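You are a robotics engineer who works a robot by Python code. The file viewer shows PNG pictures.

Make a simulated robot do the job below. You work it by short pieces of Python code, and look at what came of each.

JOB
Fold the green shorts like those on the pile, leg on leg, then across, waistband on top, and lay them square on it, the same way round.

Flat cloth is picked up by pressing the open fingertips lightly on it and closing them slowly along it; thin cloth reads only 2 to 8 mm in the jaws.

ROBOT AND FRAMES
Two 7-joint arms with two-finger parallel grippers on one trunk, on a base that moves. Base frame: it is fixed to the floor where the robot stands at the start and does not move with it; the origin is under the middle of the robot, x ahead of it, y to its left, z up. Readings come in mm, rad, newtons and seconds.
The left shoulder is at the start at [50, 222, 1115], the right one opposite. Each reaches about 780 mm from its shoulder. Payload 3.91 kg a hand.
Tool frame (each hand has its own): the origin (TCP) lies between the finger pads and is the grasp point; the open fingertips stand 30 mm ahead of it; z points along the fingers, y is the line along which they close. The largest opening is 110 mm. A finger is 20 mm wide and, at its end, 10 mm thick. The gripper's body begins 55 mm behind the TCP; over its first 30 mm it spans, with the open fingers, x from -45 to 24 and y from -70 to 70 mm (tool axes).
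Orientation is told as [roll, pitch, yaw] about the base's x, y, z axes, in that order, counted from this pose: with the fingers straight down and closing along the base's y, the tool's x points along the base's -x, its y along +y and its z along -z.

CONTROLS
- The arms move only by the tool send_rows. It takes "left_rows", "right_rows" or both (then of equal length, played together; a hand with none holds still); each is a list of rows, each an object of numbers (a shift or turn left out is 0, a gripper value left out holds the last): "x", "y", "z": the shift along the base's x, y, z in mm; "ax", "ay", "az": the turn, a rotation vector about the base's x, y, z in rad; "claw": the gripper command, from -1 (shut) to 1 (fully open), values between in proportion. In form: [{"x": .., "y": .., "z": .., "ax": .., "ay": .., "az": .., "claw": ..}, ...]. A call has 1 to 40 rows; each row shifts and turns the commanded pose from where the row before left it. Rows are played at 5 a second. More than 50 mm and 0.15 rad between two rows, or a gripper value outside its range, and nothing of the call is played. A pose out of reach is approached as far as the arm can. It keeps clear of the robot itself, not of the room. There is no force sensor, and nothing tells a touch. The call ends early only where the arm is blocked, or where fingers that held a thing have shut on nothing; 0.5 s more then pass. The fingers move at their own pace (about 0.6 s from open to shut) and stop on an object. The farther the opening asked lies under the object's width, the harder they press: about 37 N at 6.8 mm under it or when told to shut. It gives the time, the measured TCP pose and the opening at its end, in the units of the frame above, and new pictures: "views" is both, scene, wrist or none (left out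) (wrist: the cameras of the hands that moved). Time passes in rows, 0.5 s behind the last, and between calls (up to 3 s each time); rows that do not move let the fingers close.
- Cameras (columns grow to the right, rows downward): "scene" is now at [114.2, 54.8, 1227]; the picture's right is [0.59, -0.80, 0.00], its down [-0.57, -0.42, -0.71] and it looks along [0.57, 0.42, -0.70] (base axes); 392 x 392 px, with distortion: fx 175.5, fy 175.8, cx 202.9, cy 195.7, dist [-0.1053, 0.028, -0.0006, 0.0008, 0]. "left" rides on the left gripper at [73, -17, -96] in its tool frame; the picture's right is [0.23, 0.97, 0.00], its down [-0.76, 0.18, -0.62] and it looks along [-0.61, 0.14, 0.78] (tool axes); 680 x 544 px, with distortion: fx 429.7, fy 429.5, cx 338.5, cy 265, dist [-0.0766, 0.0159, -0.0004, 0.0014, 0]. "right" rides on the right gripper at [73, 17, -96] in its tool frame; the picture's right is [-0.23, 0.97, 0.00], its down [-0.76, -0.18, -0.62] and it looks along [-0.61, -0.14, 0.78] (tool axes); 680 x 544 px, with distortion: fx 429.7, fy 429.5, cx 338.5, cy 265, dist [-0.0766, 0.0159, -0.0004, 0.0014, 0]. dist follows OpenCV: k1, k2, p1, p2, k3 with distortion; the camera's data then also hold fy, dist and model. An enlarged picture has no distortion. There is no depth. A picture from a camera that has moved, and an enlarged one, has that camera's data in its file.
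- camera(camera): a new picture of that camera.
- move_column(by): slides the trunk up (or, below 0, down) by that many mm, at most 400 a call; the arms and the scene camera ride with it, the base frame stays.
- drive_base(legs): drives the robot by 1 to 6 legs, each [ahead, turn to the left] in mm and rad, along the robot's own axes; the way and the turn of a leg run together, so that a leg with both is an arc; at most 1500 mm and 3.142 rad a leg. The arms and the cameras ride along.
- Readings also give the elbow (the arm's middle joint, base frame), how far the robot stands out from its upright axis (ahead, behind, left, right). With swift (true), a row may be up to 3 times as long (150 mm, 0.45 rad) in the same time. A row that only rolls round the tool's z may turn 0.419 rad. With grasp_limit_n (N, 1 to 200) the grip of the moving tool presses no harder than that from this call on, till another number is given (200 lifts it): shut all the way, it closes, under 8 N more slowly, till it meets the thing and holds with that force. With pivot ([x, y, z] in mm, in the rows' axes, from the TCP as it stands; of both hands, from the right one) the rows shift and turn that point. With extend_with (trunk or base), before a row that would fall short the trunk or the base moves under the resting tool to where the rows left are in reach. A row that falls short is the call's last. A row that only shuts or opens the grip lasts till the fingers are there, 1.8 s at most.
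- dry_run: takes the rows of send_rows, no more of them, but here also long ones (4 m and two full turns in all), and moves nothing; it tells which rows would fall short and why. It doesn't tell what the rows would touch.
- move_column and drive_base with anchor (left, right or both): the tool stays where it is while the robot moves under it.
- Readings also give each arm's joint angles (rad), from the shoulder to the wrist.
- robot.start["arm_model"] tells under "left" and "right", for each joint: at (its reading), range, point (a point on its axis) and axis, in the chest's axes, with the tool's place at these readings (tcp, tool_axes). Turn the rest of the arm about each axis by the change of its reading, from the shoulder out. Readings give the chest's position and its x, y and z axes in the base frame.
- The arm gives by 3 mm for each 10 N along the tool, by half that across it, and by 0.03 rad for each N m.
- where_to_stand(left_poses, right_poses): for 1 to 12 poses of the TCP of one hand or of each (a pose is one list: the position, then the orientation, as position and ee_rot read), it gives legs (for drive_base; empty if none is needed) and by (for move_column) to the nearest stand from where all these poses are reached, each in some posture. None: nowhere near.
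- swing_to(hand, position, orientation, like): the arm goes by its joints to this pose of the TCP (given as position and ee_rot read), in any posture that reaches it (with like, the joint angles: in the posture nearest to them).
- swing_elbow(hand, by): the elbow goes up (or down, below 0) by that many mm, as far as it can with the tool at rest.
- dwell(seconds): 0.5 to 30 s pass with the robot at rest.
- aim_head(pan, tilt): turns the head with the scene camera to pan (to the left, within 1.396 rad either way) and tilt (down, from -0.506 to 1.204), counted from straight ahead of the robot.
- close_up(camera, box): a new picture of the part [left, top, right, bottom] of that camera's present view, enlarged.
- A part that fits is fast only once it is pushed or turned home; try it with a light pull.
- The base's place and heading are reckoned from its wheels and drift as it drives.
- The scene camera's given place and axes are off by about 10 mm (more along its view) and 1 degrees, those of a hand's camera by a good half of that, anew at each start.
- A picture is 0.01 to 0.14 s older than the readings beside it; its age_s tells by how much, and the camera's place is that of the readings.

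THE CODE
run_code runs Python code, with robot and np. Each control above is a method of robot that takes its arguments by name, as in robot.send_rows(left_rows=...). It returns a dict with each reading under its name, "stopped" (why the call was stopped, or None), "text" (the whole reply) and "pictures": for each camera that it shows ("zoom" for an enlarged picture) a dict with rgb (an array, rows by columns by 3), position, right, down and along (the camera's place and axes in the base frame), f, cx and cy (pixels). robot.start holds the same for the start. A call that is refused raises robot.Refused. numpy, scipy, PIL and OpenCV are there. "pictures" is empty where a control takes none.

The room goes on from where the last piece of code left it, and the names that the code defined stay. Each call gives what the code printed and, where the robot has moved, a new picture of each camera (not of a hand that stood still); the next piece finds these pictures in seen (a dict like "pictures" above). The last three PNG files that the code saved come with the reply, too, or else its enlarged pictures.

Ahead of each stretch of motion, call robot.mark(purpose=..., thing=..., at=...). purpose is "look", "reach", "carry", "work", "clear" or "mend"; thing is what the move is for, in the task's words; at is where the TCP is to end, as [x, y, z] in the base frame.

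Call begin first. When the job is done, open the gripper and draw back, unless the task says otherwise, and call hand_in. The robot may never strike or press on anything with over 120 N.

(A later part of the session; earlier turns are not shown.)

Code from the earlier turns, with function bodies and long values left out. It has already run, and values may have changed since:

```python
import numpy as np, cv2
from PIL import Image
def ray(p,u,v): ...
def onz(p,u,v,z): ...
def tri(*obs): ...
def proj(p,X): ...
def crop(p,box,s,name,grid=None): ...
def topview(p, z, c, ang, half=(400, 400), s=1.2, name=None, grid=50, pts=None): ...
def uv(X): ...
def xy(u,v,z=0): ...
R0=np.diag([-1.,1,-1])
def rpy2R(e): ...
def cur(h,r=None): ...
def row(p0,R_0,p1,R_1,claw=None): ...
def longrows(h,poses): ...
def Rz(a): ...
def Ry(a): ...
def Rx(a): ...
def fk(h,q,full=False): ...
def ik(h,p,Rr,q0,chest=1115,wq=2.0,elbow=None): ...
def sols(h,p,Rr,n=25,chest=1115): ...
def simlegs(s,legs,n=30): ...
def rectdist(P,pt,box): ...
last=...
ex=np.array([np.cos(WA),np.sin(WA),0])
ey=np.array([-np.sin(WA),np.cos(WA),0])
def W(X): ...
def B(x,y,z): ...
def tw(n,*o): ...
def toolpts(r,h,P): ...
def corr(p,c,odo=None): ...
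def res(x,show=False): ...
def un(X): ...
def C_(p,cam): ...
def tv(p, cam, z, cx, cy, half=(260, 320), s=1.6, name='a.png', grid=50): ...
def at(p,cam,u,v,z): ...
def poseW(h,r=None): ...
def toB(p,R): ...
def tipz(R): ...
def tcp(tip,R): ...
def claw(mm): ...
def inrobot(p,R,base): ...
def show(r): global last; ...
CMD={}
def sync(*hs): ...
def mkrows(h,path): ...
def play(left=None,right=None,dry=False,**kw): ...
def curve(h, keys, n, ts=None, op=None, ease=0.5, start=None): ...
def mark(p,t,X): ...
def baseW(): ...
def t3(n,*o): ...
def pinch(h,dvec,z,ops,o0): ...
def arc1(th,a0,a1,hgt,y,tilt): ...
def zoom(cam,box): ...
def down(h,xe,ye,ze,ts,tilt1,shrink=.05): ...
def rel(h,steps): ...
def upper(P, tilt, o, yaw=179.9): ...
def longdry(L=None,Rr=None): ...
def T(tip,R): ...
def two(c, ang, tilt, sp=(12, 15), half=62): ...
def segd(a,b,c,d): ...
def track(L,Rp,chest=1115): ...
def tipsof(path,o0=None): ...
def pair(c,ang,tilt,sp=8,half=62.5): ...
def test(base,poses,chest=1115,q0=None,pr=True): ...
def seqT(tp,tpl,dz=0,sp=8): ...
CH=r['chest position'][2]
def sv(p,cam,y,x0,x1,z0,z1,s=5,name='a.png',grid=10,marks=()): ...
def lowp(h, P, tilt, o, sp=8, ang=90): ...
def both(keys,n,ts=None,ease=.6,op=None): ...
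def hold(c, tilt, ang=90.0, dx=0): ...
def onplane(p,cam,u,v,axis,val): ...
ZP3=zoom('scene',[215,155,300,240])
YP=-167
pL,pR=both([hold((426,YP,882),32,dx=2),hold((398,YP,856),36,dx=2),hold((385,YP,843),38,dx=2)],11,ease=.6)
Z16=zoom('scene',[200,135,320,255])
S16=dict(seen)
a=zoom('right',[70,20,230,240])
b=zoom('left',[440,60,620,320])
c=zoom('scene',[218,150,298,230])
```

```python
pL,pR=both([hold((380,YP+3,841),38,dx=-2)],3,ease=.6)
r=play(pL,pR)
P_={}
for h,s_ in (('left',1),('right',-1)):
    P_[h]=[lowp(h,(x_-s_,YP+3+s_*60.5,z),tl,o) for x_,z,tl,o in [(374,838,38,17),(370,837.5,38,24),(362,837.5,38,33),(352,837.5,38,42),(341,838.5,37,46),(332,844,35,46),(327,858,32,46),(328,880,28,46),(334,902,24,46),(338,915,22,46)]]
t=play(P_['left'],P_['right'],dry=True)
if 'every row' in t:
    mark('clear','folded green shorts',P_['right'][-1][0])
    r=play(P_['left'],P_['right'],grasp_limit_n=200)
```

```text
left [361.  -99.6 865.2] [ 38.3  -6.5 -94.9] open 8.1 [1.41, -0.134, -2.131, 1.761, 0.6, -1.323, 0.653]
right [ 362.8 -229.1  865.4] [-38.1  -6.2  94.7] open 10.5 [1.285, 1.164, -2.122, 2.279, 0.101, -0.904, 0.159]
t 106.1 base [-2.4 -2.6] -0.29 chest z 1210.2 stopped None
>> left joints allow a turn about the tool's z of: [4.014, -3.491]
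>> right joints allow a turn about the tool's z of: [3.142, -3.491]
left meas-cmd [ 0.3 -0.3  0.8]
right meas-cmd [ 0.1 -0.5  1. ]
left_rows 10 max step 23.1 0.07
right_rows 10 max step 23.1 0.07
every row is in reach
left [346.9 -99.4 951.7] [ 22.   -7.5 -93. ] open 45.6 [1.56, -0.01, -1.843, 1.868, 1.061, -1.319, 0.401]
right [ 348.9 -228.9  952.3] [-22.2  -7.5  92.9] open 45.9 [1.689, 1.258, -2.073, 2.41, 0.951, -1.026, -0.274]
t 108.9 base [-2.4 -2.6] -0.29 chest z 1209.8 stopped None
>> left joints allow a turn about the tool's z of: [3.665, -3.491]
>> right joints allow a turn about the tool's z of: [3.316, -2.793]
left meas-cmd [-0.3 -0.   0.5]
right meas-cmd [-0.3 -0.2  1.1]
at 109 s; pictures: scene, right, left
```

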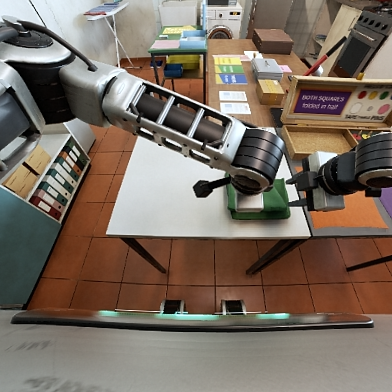

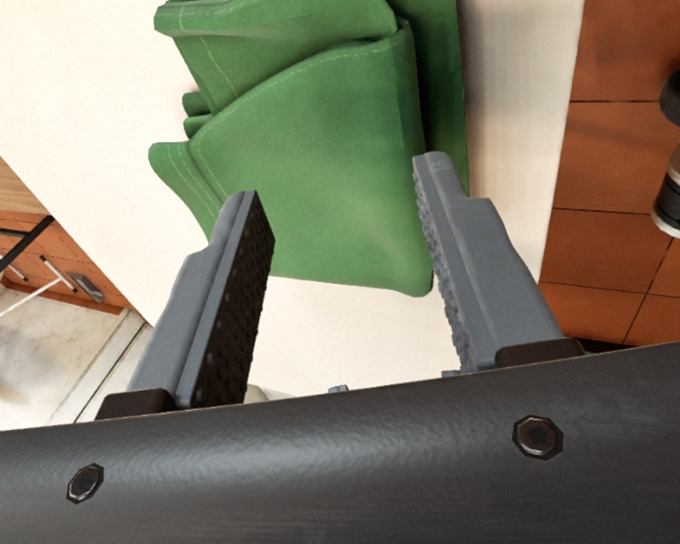

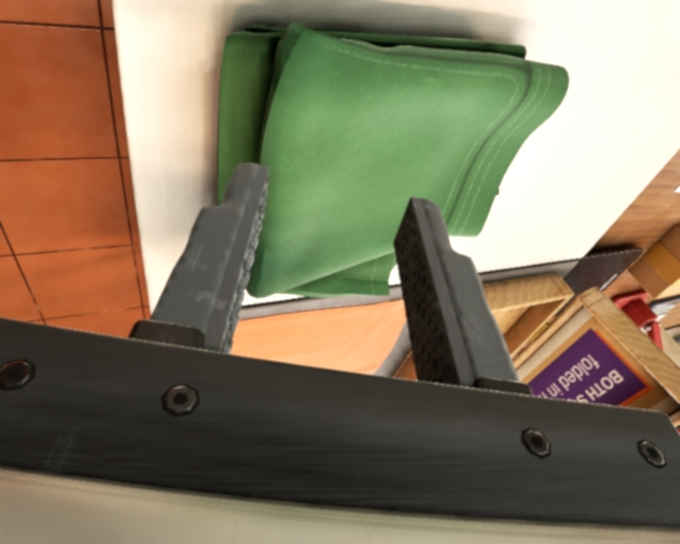

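```python
S17=dict(seen)
a=zoom('right',[130,0,490,310]);b=zoom('left',[200,0,590,320]);c=zoom('scene',[218,160,298,240])
crop(a,[0,0,680,544],1.5,'a.png',20);crop(b,[0,0,680,544],1.5,'b.png',20);crop(c,[0,0,392,392],2.4,'c.png',20)
```

```text
at 109 s; pictures: a.png, b.png, c.png
```

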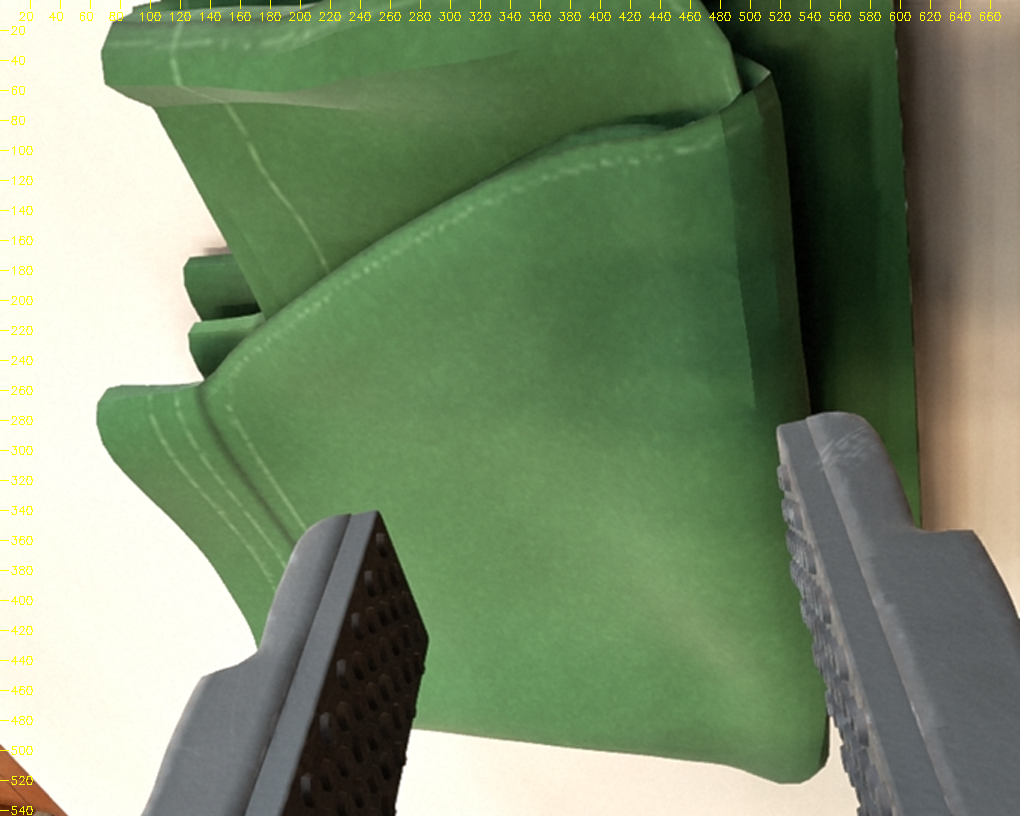

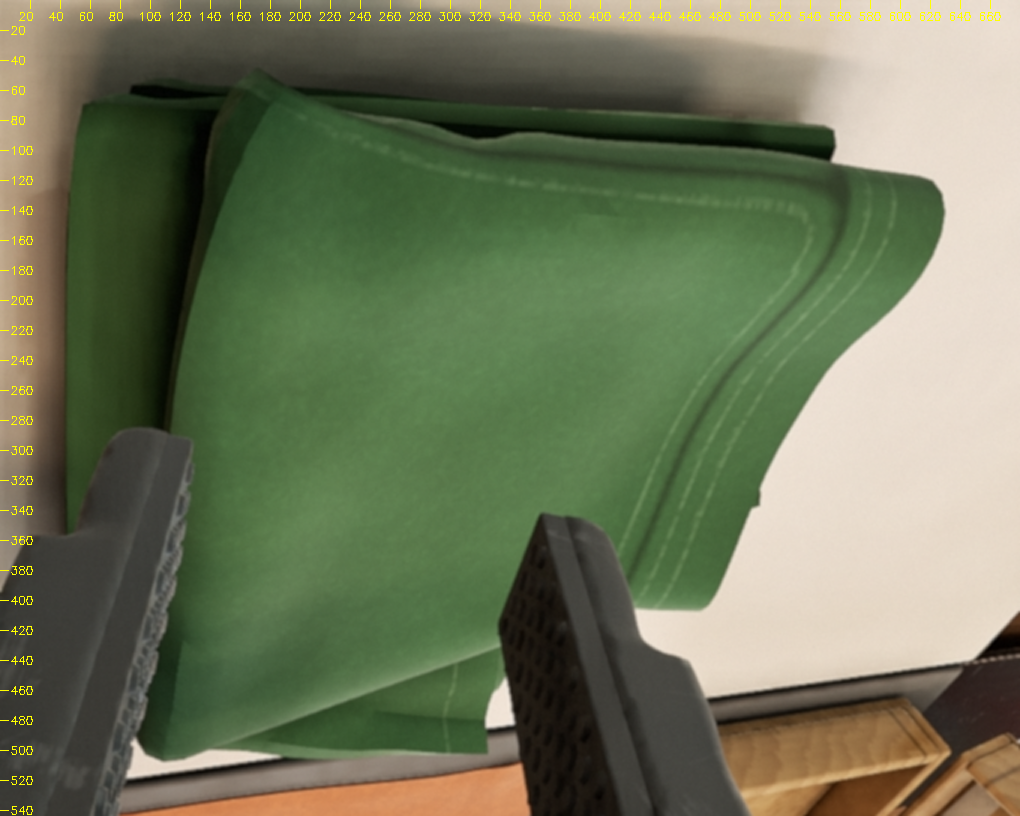

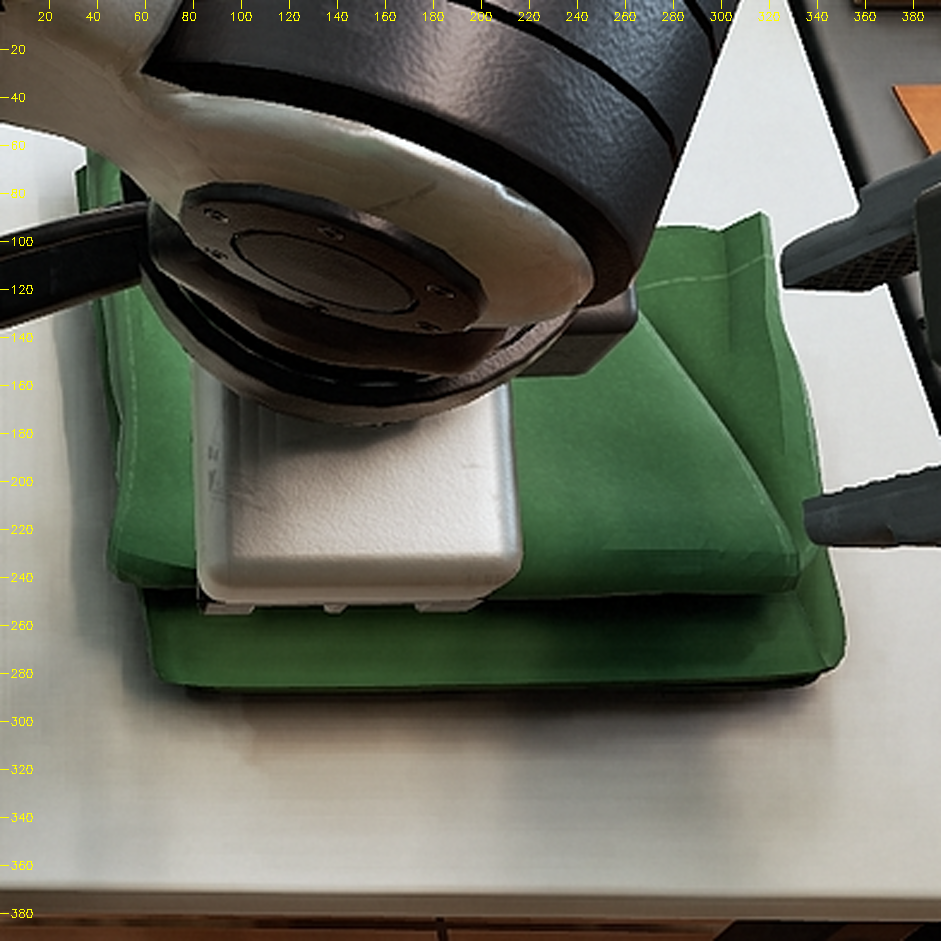

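```python
t3('waist right top',(a,'right',65,278),(b,'left',472,404))
t3('waist left top',(b,'left',628,140),(S16['left'],'left',593,133))
t3('hem ear',(a,'right',68,35),(b,'left',325,502),(c,'scene',317,88.5))
t3('fold right top',(a,'right',481,76),(b,'left',118,506),(c,'scene',327,229))
t3('fold left',(b,'left',172,47),(c,'scene',44,234))
t3('pile fold left',(b,'left',55,69),(c,'scene',64,281))
t3('pile waist left',(b,'left',555,87),(c,'scene',32,70))
print('waist left',[at(b,'left',628,140,z) for z in (850,856,862)])
# front of the fold: tangent rays from three cameras, in the x-z plane
def line(p,cam,u,v):
    o,d=ray(C_(p,cam),u,v);o=W(o);d=np.array([d@ex,d@ey,d[2]]);return [(o+d*(z-o[2])/d[2]).round(1) for z in (830,838,846)]
print(line(c,'scene',300,247),line(c,'scene',220,249),line(c,'scene',70,243))
print(line(a,'right',527,150),line(a,'right',538,270),line(b,'left',113,260),line(b,'left',138,110))
```

```text
waist right top [ 513.3 -195.4  860.9] [0.1, 0.1]
waist left top [500.6 -79.1 865.2] [2.6, 2.6]
hem ear [ 467.8 -263.5  853.9] [0.5, 1.0, 1.3]
fold right top [ 361.5 -243.2  853.3] [0.8, 1.5, 1.3]
fold left [359.5 -72.4 848.3] [0.1, 0.1]
pile fold left [334.7 -84.5 835.6] [0.4, 0.4]
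pile waist left [512.7 -78.6 818.7] [1.8, 1.8]
waist left [array([521. , -82.6, 850. ]), array([513.3, -80.2, 856. ]), array([505.6, -77.8, 862. ])]
[array([ 361. , -234.3,  830. ]), array([ 356.7, -230.3,  838. ]), array([ 352.4, -226.3,  846. ])] [array([ 359.4, -184.2,  830. ]), array([ 355.1, -181.1,  838. ]), array([ 350.9, -178. ,  846. ])] [array([363.3, -91.1, 830. ]), array([359. , -89.6, 838. ]), array([354.7, -88.1, 846. ])]
[array([ 358.5, -215.7,  830. ]), array([ 356.3, -219.5,  838. ]), array([ 354.1, -223.2,  846. ])] [array([ 358.4, -178.8,  830. ]), array([ 356.3, -184.2,  838. ]), array([ 354.1, -189.6,  846. ])] [array([ 356.2, -143.3,  830. ]), array([ 353.9, -138. ,  838. ]), array([ 351.6, -132.6,  846. ])] [array([358.6, -95.3, 830. ]), array([356.2, -91.9, 838. ]), array([353.8, -88.6, 846. ])]
at 109 s; pictures: none, as the robot has not moved
```

```python
pL=curve('left',[(np.array([350,-60,1000.]),CMD['left'][1]),(np.array([370,130,1050.]),Ry(-10)*Rz(270))],10,op=(46,110))
pR=curve('right',[(np.array([352,-250,1000.]),CMD['right'][1]),(np.array([365,-330,1050.]),Ry(-10)*Rz(90))],10,op=(46,110))
t=play(pL,pR,dry=True)
if 'every row' in t:
    mark('clear','folded green shorts',pR[-1][0])
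    r=play(pL,pR)
    ZE=zoom('scene',[215,150,300,235]);crop(ZE,[0,0,392,392],2.4,'a.png',20);tv(ZE,'scene',848,440,-180,(120,130),3,'b.png',grid=20)
```

```text
left_rows 10 max step 31.6 0.041
right_rows 10 max step 17.9 0.049
every row is in reach
left [ 369.9  129.9 1050.9] [ 10.    0.2 -89.7] open 109.6 [1.798, 0.757, -1.71, 2.19, 1.541, -1.468, -0.133]
right [ 364.6 -330.5 1051. ] [-10.   -0.1  90. ] open 109.9 [1.946, 1.415, -1.866, 2.187, 1.541, -1.471, -0.805]
t 111.6 base [-2.4 -2.6] -0.29 chest z 1209.5 stopped None
>> left joints allow a turn about the tool's z of: [2.793, -3.142]
>> right joints allow a turn about the tool's z of: [3.665, -2.094]
left meas-cmd [-0.1 -0.1  0.9]
right meas-cmd [-0.4 -0.5  1. ]
at 112 s; pictures: scene, right, left, a.png, b.png
```

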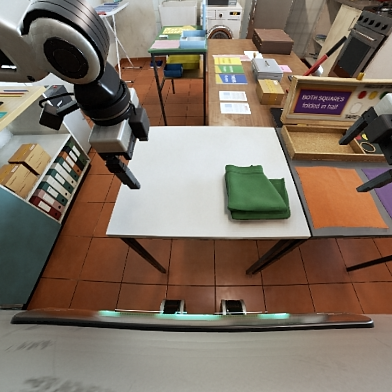

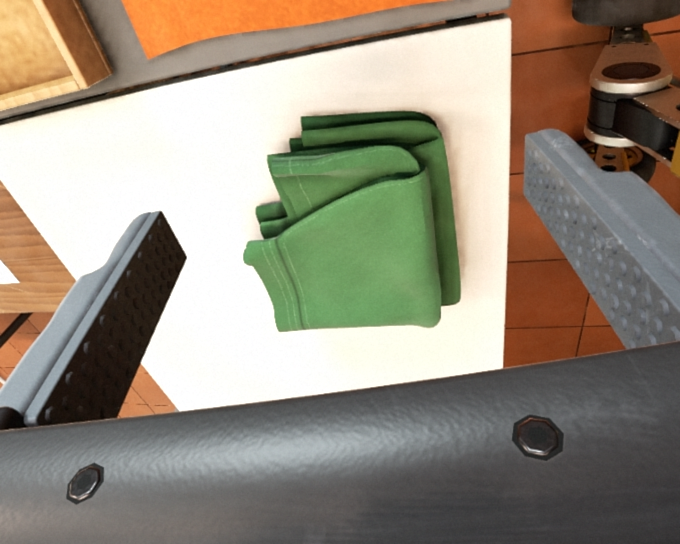

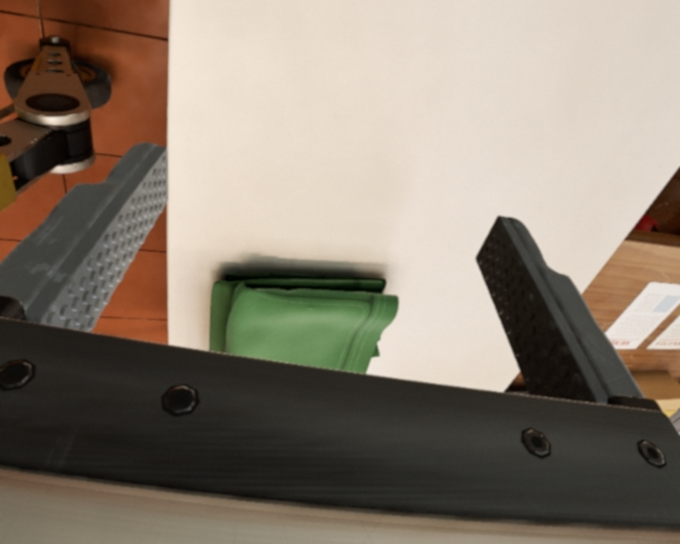

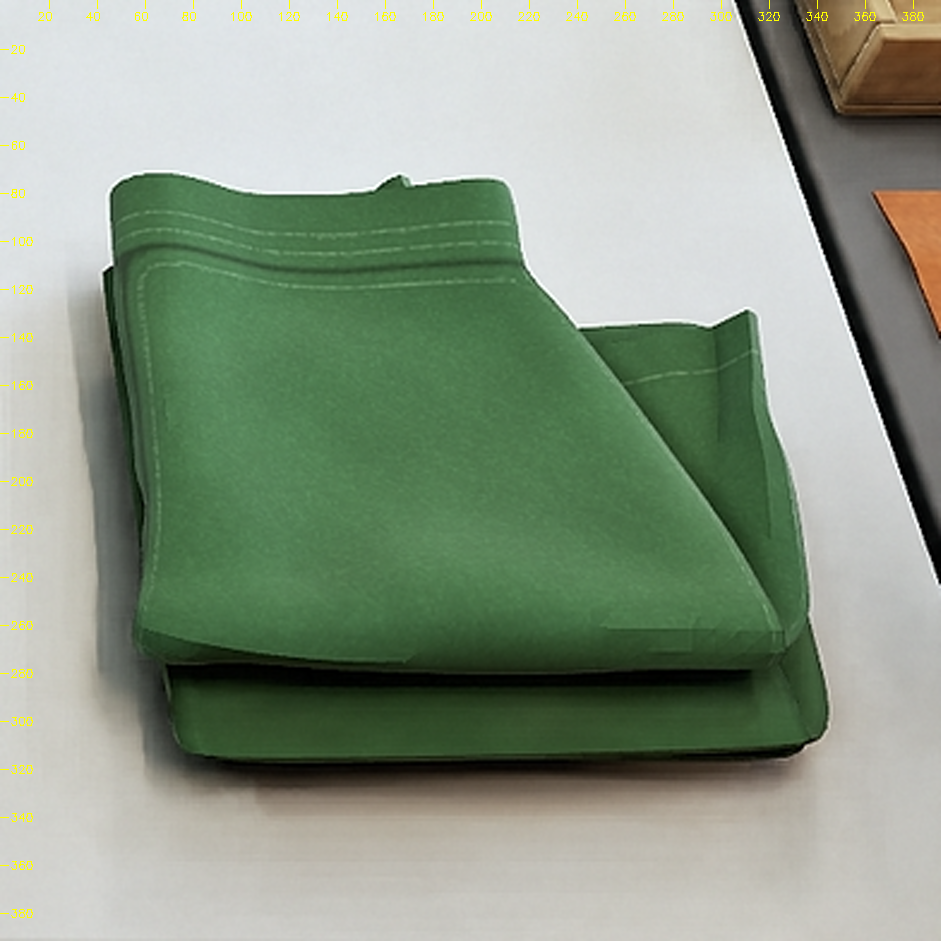

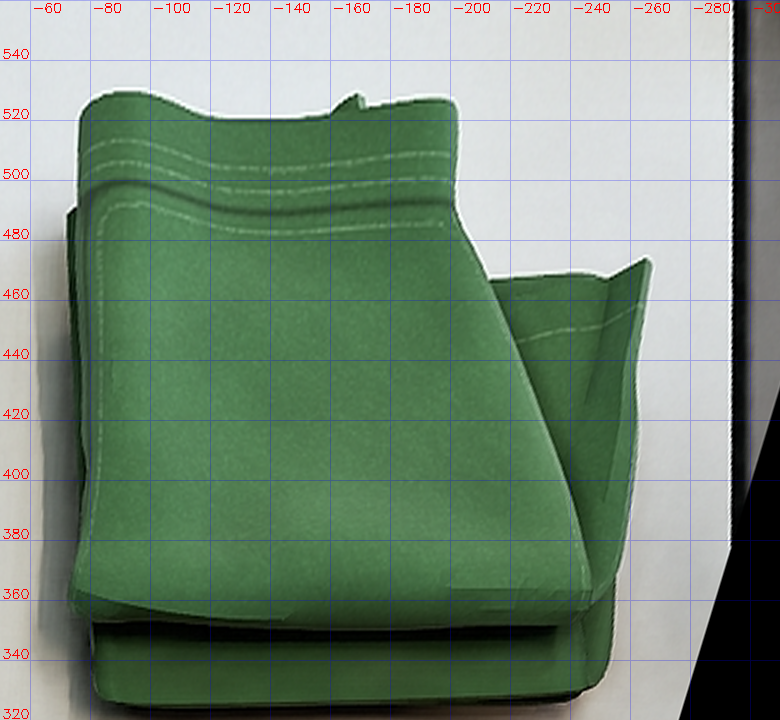

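```python
i1=tv(ZP3,'scene',824,440,-180,(120,130),2.5,None,grid=20);i2=tv(ZE,'scene',824,440,-180,(120,130),2.5,None,grid=20)
Image.fromarray(np.hstack([i1,i2])).save('a.png')
SE=dict(seen)
a=zoom('right',[220,90,490,350]);b=zoom('left',[195,250,415,385]);crop(a,[0,0,680,544],1.5,'b.png',20);crop(b,[0,0,680,544],1.5,'c.png',20)
```

```text
at 112 s; pictures: a.png, b.png, c.png
```

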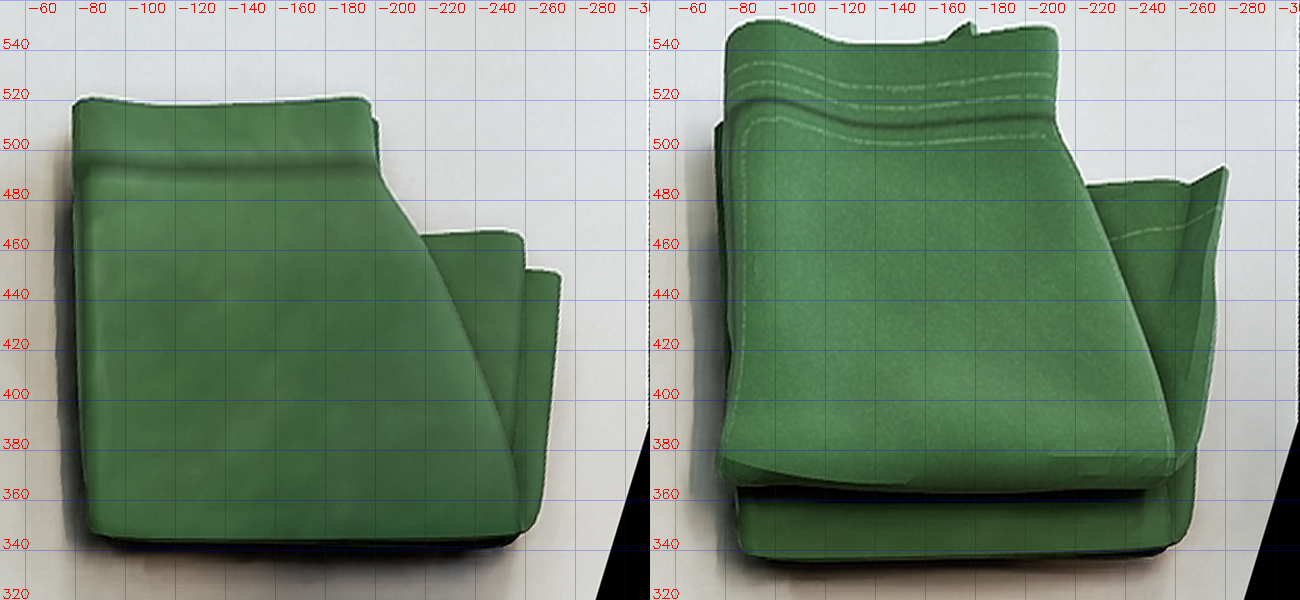

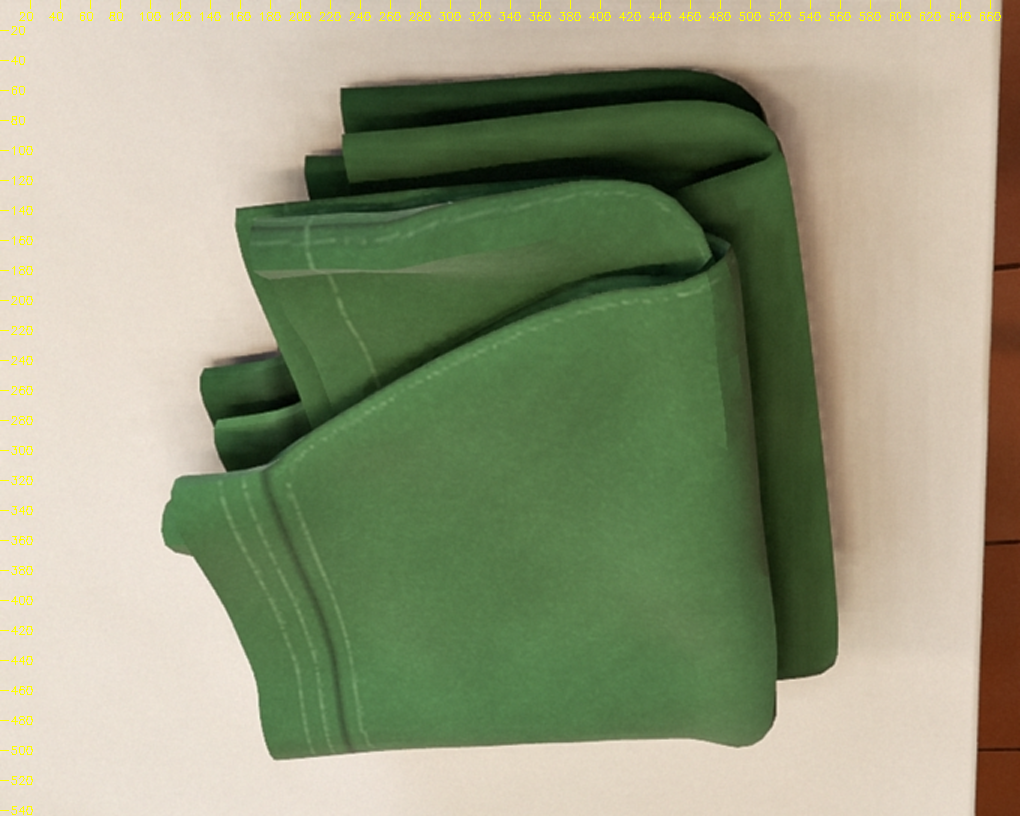

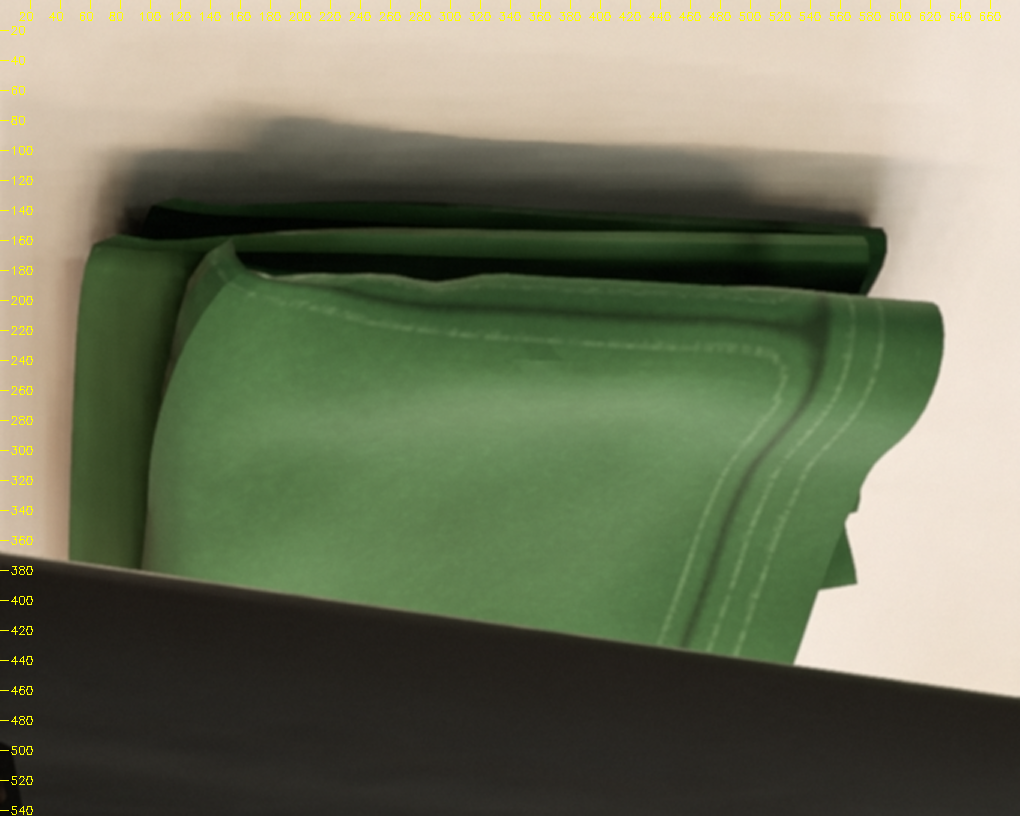

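```python
print('pile')
t3(' fold L',(a,'right',556,443),(b,'left',62,165),(ZE,'scene',74,311))
t3(' waist L',(b,'left',579,160),(ZE,'scene',44,112))
t3(' fold R',(a,'right',517,97),(ZE,'scene',342,305))
print(' hem',at(a,'right',229,89,818),' waist R',at(a,'right',144,281,823))
print('shorts')
t3(' fold L',(b,'left',155,160),(ZE,'scene',55,263))
t3(' fold R',(a,'right',474,188),(ZE,'scene',326,263))
t3(' waist L',(a,'right',183,505),(b,'left',628,235),(ZE,'scene',57,73))
t3(' waist R',(a,'right',108,345),(ZE,'scene',207,75))
t3(' seam R',(a,'right',178,313),(ZE,'scene',218,110))
t3(' hem ear',(a,'right',165,155),(ZE,'scene',312,129))
t3(' low waist tip',(b,'left',571,388),(ZE,'scene',168,73))
print(' low hem',[at(a,'right',158,139,z) for z in (824,830)])
```

```text
pile
 fold L [337.9 -87.3 825.1] [1.2, 0.7, 1.6]
 waist L [510.9 -77.1 820.8] [1.4, 1.4]
 fold R [ 343.  -261.3  826.9] [0.3, 0.3]
 hem [ 448.2 -276.5  818. ]  waist R [ 510.5 -197.8  823. ]
shorts
 fold L [365.9 -73.3 838.2] [1.8, 1.8]
 fold R [ 358.6 -243.4  855.3] [0.0, 0.0]
 waist L [521.1 -82.6 853. ] [0.9, 2.3, 2.7]
 waist R [ 514.4 -193.5  862.1] [1.1, 1.1]
 seam R [ 485.4 -199.2  853.2] [1.2, 1.2]
 hem ear [ 470.9 -265.9  847.9] [2.2, 2.2]
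 low waist tip [ 530.5 -171.2  844.6] [0.6, 0.6]
 low hem [array([ 480.3, -263.3,  824. ]), array([ 477.5, -265.9,  830. ])]
at 112 s; pictures: none, as the robot has not moved
```

```python
RL=Rx(-4)*Rz(270);RP=Rz(-0.5)*Ry(-32)
print(tipz(RL),tipz(RP))
LP=np.array([416,-160.])
pL=curve('left',[T((410,-120,930),RL),T((*LP,875),RL),T((*LP,836),RL)],17,ts=[0,.6,.8,1],op=(110,50),ease=.6)
pR=curve('right',[T((305,-215,900),Rz(20)*Ry(-28)),T((312,-176,835),RP),T((318,-176,808),RP)],17,ts=[0,.62,.85,1],op=(110,96),ease=.3)
for p,R,o in pR:
    Tm=R.as_matrix()@R0;print([(p+Tm@np.array([-10,s*(o/2+5),30])).round().tolist() for s in (-1,1)])
ext=[T((*LP,834),RL)+(None,),T((LP[0]-9,LP[1]-5,834),RL)+(None,)],[T((328,-176,808),RP)+(None,),T((340,-176,808),RP)+(None,)]
t=play(pL+ext[0],pR+ext[1],dry=True)
def track2(L,Rp):
    test(baseW(),list(zip(L,Rp)),CH,{h:np.array(last[h+'_joint angles']) for h in ('left','right')})
track2(pL[::2],pR[::2])
```

```text
[ 0.   -0.07 -1.  ] [ 0.53 -0.   -0.85]
[[420.0, -317.0, 1026.0], [304.0, -307.0, 1004.0]]
[[410.0, -314.0, 1019.0], [297.0, -292.0, 997.0]]
[[400.0, -310.0, 1010.0], [290.0, -276.0, 988.0]]
[[389.0, -306.0, 1000.0], [285.0, -260.0, 979.0]]
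[[378.0, -301.0, 988.0], [281.0, -243.0, 968.0]]
[[367.0, -295.0, 975.0], [279.0, -226.0, 957.0]]
[[357.0, -289.0, 960.0], [279.0, -209.0, 946.0]]
[[348.0, -282.0, 944.0], [282.0, -193.0, 934.0]]
[[340.0, -274.0, 927.0], [286.0, -178.0, 921.0]]
[[333.0, -266.0, 910.0], [293.0, -164.0, 908.0]]
[[329.0, -255.0, 892.0], [300.0, -151.0, 892.0]]
[[326.0, -242.0, 873.0], [307.0, -137.0, 873.0]]
[[323.0, -232.0, 855.0], [314.0, -126.0, 854.0]]
[[320.0, -229.0, 840.0], [321.0, -123.0, 840.0]]
[[322.0, -229.0, 829.0], [323.0, -123.0, 829.0]]
[[324.0, -229.0, 820.0], [325.0, -123.0, 820.0]]
[[326.0, -229.0, 813.0], [327.0, -123.0, 813.0]]
left_rows 19 max step 31.9 0.024
right_rows 19 max step 25.6 0.139
right hand would fall short: row 7, 8, 9, 10, 11 (row 7: joint 4 at its end (1 is at the shoulder); short by 17.0 mm and 0.105 rad; another posture of the arm reaches the last pose; with extend_with the robot looks for a place from which the rows are in reach)
   [ 1.78  0.71 -1.71  2.16  1.54 -1.46 -0.11] 0 | [ 1.93  1.43 -1.88  2.23  1.52 -1.43 -0.69] 0 | LfRh 441 ff 441 RfLh 441
   [ 1.75  0.53 -1.7   2.04  1.55 -1.44 -0.06] 0 | [ 1.9   1.49 -1.9   2.34  1.47 -1.35 -0.42] 0 | LfRh 390 ff 391 RfLh 391
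   [ 1.7   0.34 -1.7   1.86  1.56 -1.42 -0.04] 0 | [ 1.84  1.53 -1.95  2.45  1.34 -1.24 -0.1 ] 0 | LfRh 333 ff 335 RfLh 334
   [ 1.64  0.14 -1.71  1.64  1.57 -1.39 -0.07] 0 | [ 1.74  1.5  -2.02  2.49  1.15 -1.09  0.27] 13 | LfRh 283 ff 287 RfLh 284
   [ 1.56 -0.02 -1.72  1.41  1.57 -1.36 -0.13] 0 | [ 1.57  1.4  -2.06  2.49  0.84 -0.97  0.76] 25 | LfRh 247 ff 251 RfLh 244
   [ 1.47 -0.18 -1.75  1.17  1.56 -1.32 -0.21] 0 | [ 1.32  1.22 -2.03  2.49  0.44 -1.07  1.32] 21 | LfRh 222 ff 228 RfLh 219
   [ 1.4  -0.26 -1.79  1.02  1.53 -1.27 -0.26] 0 | [ 1.12  0.98 -2.    2.47  0.2  -1.35  1.7 ] 0 | LfRh 218 ff 229 RfLh 223
   [ 1.35 -0.28 -1.81  0.97  1.51 -1.24 -0.28] 0 | [ 1.04  0.9  -1.99  2.38  0.14 -1.4   1.81] 0 | LfRh 218 ff 226 RfLh 220
   [ 1.33 -0.29 -1.83  0.95  1.5  -1.22 -0.29] 0 | [ 1.01  0.89 -2.    2.32  0.11 -1.36  1.82] 0 | LfRh 216 ff 223 RfLh 216
at 112 s; pictures: scene
```

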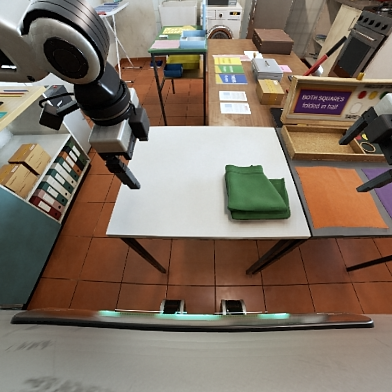

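```python
LP=np.array([424,-160.])
pL=curve('left',[T((420,-120,930),RL),T((*LP,875),RL),T((*LP,834.5),RL)],18,ts=[0,.6,.8,1],op=(110,50),ease=.6)
pR=curve('right',[T((325,-220,905),Rz(25)*Ry(-18)),T((316,-176,838),Rz(-.5)*Ry(-29)),T((320,-176,808),RP)],18,ts=[0,.6,.85,1],op=(110,96),ease=.25)
for p,R,o in pR[-8:]:
    Tm=R.as_matrix()@R0;print([(p+Tm@np.array([-10,s*(o/2+5),30])).round().tolist() for s in (-1,1)])
ext=[T((*LP,834),RL)+(None,),T((LP[0]-9,LP[1]-5,834),RL)+(None,)],[T((328,-176,808),RP)+(None,),T((340,-176,808),RP)+(None,)]
t=play(pL+ext[0],pR+ext[1],dry=True)
if 'every row' in t:
    mark('mend','folded green shorts: square them on the pile',pR[-1][0])
    r=play(pL,pR)
```

```text
[[354.0, -262.0, 903.0], [312.0, -161.0, 902.0]]
[[345.0, -250.0, 887.0], [315.0, -147.0, 886.0]]
[[336.0, -239.0, 870.0], [317.0, -133.0, 869.0]]
[[329.0, -230.0, 855.0], [321.0, -125.0, 854.0]]
[[324.0, -229.0, 841.0], [325.0, -123.0, 841.0]]
[[325.0, -229.0, 830.0], [326.0, -123.0, 830.0]]
[[326.0, -229.0, 821.0], [327.0, -123.0, 821.0]]
[[328.0, -229.0, 813.0], [329.0, -123.0, 813.0]]
left_rows 20 max step 30.3 0.023
right_rows 20 max step 23.3 0.12
every row is in reach
left [ 424.  -158.5  869. ] [  0.1  -3.9 -90. ] open 49.7 [1.33, -0.314, -1.824, 0.89, 1.522, -1.225, -0.333]
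right [ 303.4 -175.7  834.3] [ -0.  -31.9  -0.9] open 94.8 [1.121, 0.853, -2.114, 2.323, 0.134, -1.356, 1.902]
t 115.7 base [-2.4 -2.6] -0.29 chest z 1210.3 stopped None
>> left joints allow a turn about the tool's z of: [2.618, -3.316]
>> right joints allow a turn about the tool's z of: [2.793, -5.236]
left meas-cmd [ 0.  -0.6  4.6]
right meas-cmd [-0.7  0.2  0.9]
at 116 s; pictures: scene, right, left
```

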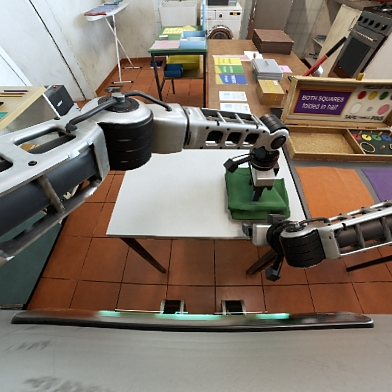

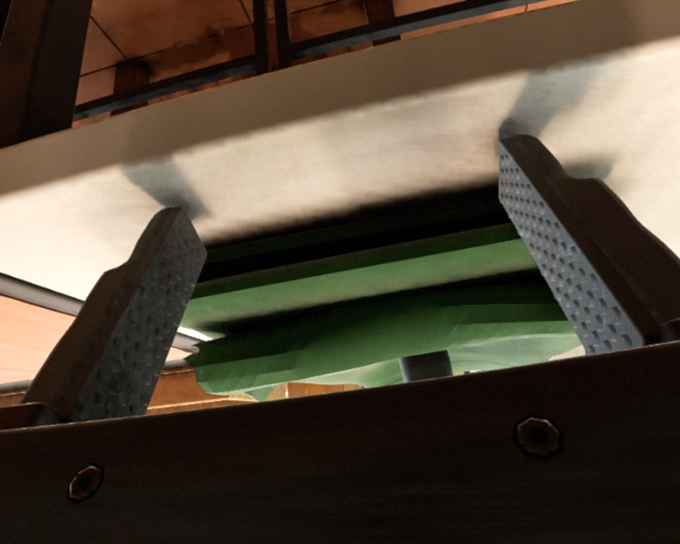

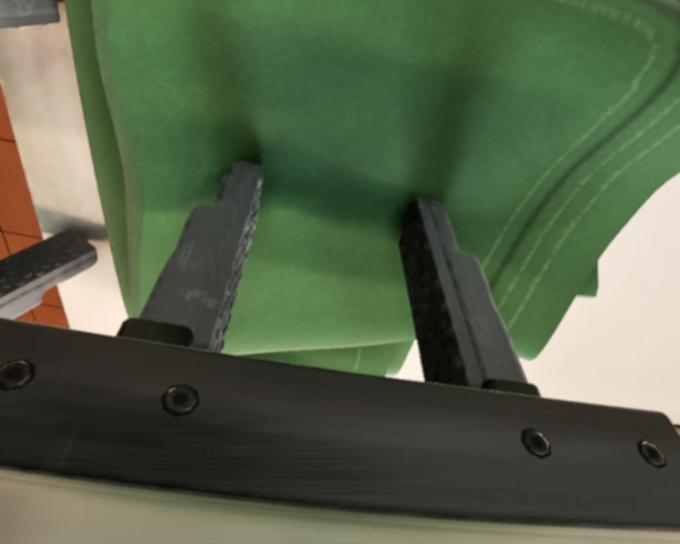

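```python
S18=dict(seen);ZB=zoom('scene',[215,150,300,235])
ZL=838.3
pL=[T((*LP,z),RL)+(None,) for z in (836.5,ZL,ZL,ZL,ZL,ZL)]
pR=[T((x_,-176,808),RP)+(None,) for x_ in (322,326,330,333,336,338.5)]
mark('mend','folded green shorts: square them on the pile',pR[-1][0])
r=play(pL,pR)
ZC_=zoom('scene',[215,150,300,235])
Image.fromarray(np.hstack([tv(ZB,'scene',824,440,-180,(130,130),2.5,None,grid=20),tv(ZC_,'scene',824,440,-180,(130,130),2.5,None,grid=20)])).save('a.png')
```

```text
left [ 425.1 -158.6  870.2] [  0.3  -3.9 -90. ] open 49.7 [1.333, -0.312, -1.822, 0.892, 1.52, -1.227, -0.332]
right [ 320.6 -175.6  833.9] [  0.1 -31.4  -0.5] open 95.0 [1.147, 0.853, -2.087, 2.283, 0.192, -1.304, 1.861]
t 117.2 base [-2.4 -2.6] -0.29 chest z 1210.1 stopped None
>> left joints allow a turn about the tool's z of: [2.618, -3.316]
>> right joints allow a turn about the tool's z of: [2.793, -5.236]
left meas-cmd [ 1.1 -0.6  2. ]
right meas-cmd [-2.   0.3  0.5]
at 118 s; pictures: scene, right, a.png
```

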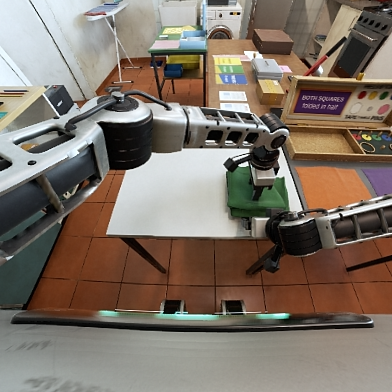

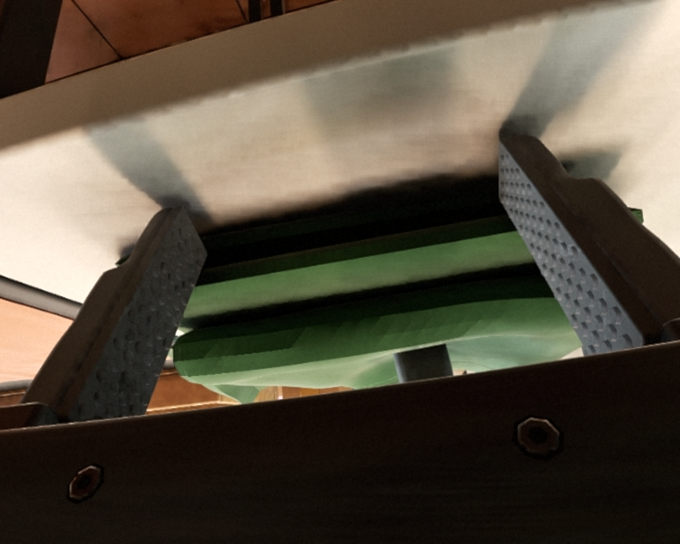

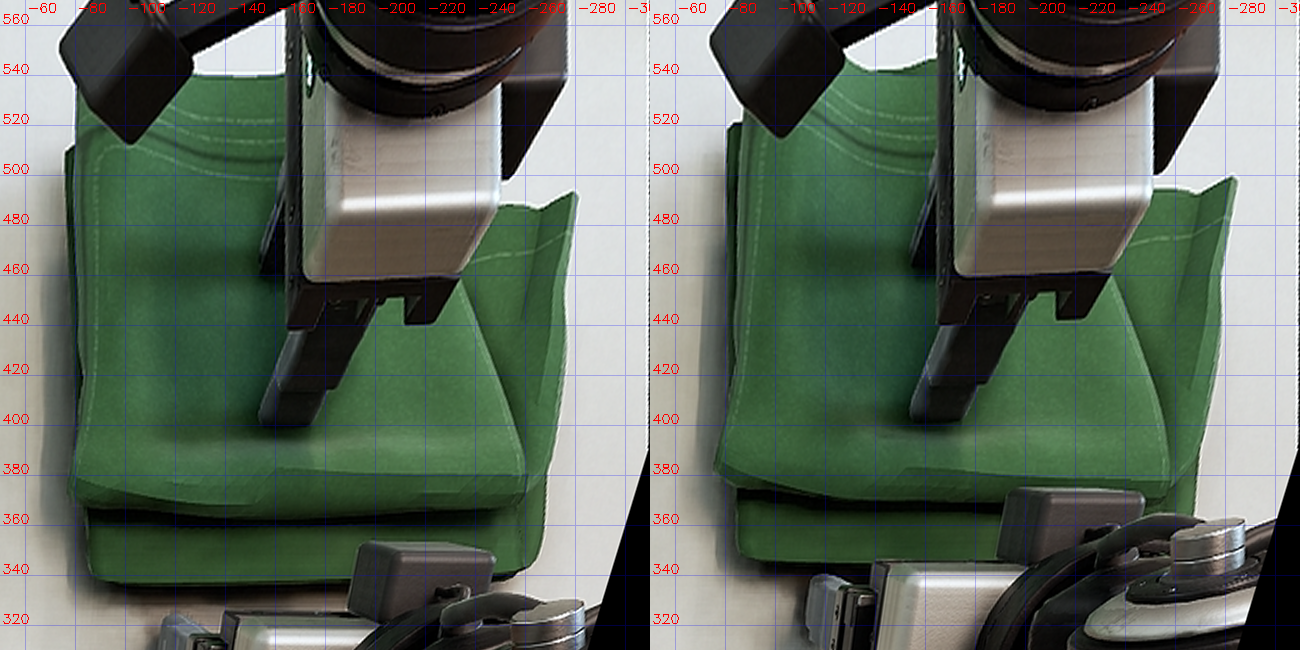

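```python
pL=[T((LP[0]+dx,LP[1],z),RL)+(None,) for dx,z in [(-2,ZL+.3),(-5,ZL+.3),(-7,ZL+.3),(-7,ZL+3),(-7,ZL+12)]]
pR=[T((338.5,-176,808),RP)+(None,)]*4+[T((334,-176,809),RP)+(None,)]
mark('mend','folded green shorts: square them on the pile',pL[2][0])
r=play(pL,pR)
pL=curve('left',[T((417,-155,900),RL),(np.array([405,-60,1000.]),Rz(270)),(np.array([380,130,1050.]),Ry(-8)*Rz(270))],14,op=(50,110))
pR=curve('right',[T((320,-180,835),Ry(-27)),T((325,-225,915),Rz(3)*Ry(-14)),(np.array([345,-340,1040.]),Rz(5)*Ry(-5))],14,op=(96,110))
t=play(pL,pR,dry=True)
if 'every row' in t:
    mark('clear','folded green shorts',pR[-1][0])
    r=play(pL,pR)
    ZG=zoom('scene',[215,150,300,235]);crop(ZG,[0,0,392,392],2.4,'a.png',20)
    Image.fromarray(np.hstack([tv(ZG,'scene',824,440,-180,(130,130),2.5,None,grid=20),tv(ZG,'scene',848,440,-180,(130,130),2.5,None,grid=20)])).save('b.png')
```

```text
left [ 416.8 -158.7  881.4] [  0.1  -3.9 -90.1] open 49.7 [1.358, -0.291, -1.81, 0.965, 1.517, -1.244, -0.286]
right [ 318.5 -176.5  835.6] [ -0.1 -31.9  -0.8] open 94.8 [1.14, 0.857, -2.086, 2.295, 0.178, -1.321, 1.869]
t 119.3 base [-2.4 -2.6] -0.29 chest z 1210.2 stopped None
>> left joints allow a turn about the tool's z of: [2.618, -3.316]
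>> right joints allow a turn about the tool's z of: [2.793, -5.236]
left meas-cmd [-0.2 -0.8  1.2]
right meas-cmd [ 0.4 -0.7  1.2]
left_rows 14 max step 35.8 0.023
right_rows 14 max step 24.7 0.059
every row is in reach
left [ 379.4  130.1 1051. ] [  8.2   0.2 -90.1] open 109.6 [1.784, 0.747, -1.702, 2.133, 1.569, -1.477, -0.188]
right [ 344.5 -340.2 1041.2] [-0.1 -5.1  4.7] open 108.0 [1.848, 1.459, -1.787, 2.19, 1.576, -1.531, 0.646]
t 122.6 base [-2.4 -2.6] -0.29 chest z 1210.0 stopped None
>> left joints allow a turn about the tool's z of: [2.793, -3.142]
>> right joints allow a turn about the tool's z of: [2.269, -3.491]
left meas-cmd [-0.6  0.1  1. ]
right meas-cmd [-0.5 -0.2  1.2]
at 123 s; pictures: scene, right, left, a.png, b.png
```

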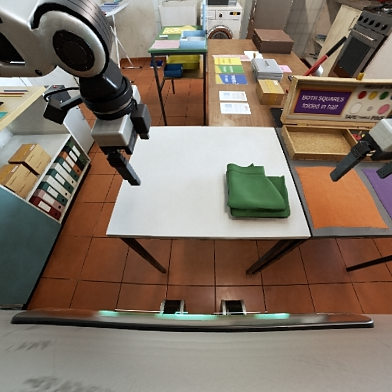

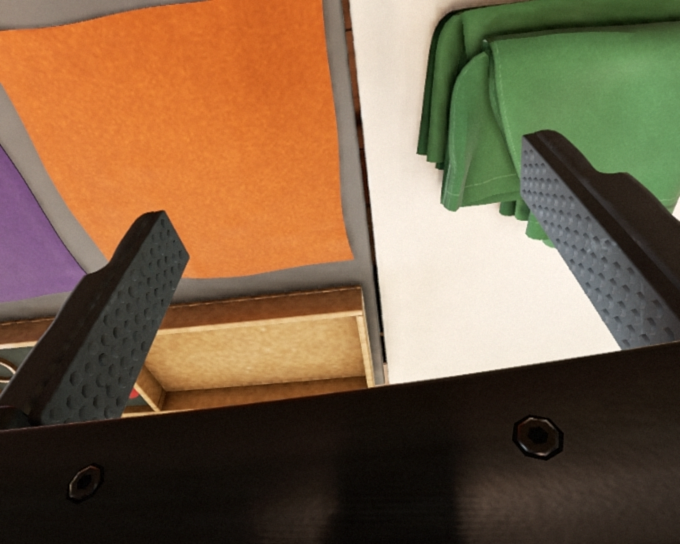

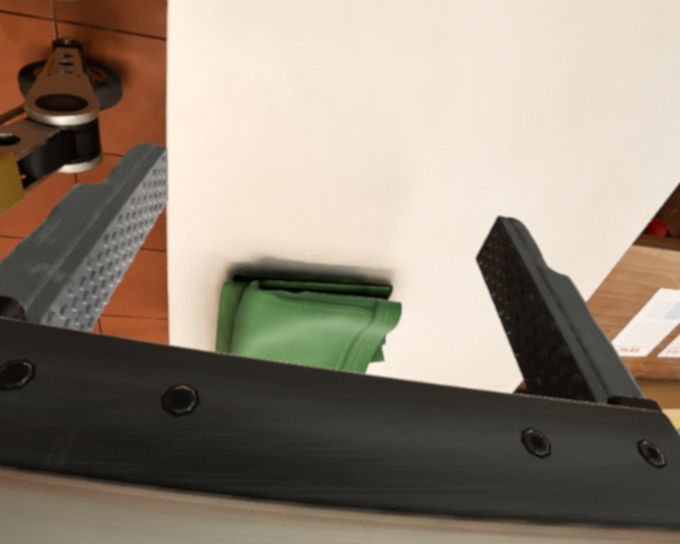

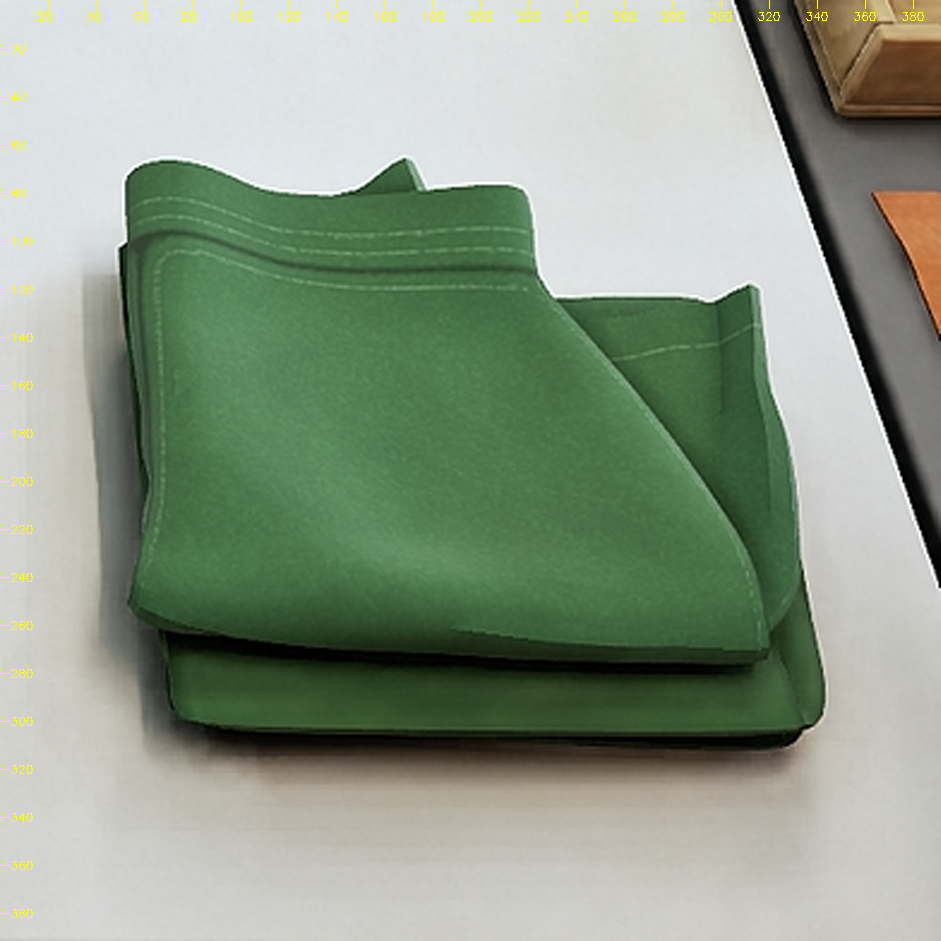

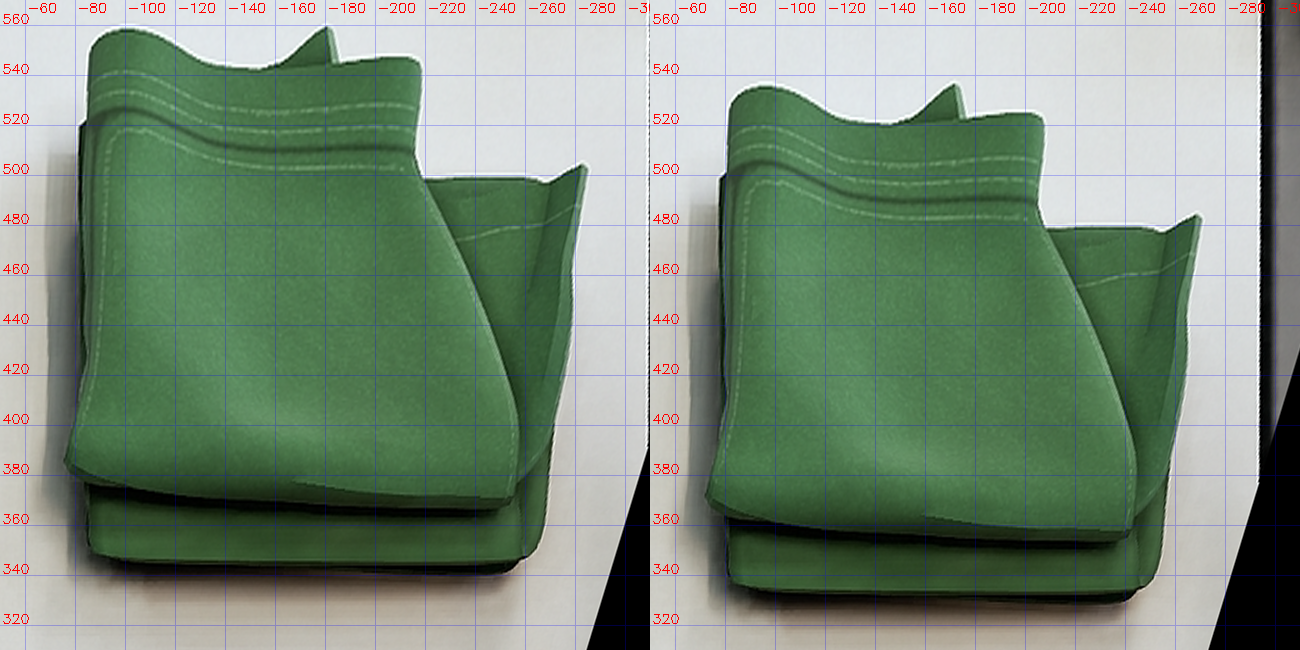

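```python
SG=dict(seen)
a=zoom('right',[400,0,680,260]);b=zoom('left',[200,250,420,385]);crop(a,[0,0,680,544],1.5,'a.png',20);crop(b,[0,0,680,544],1.5,'b.png',20)
```

```text
at 123 s; pictures: a.png, b.png
```

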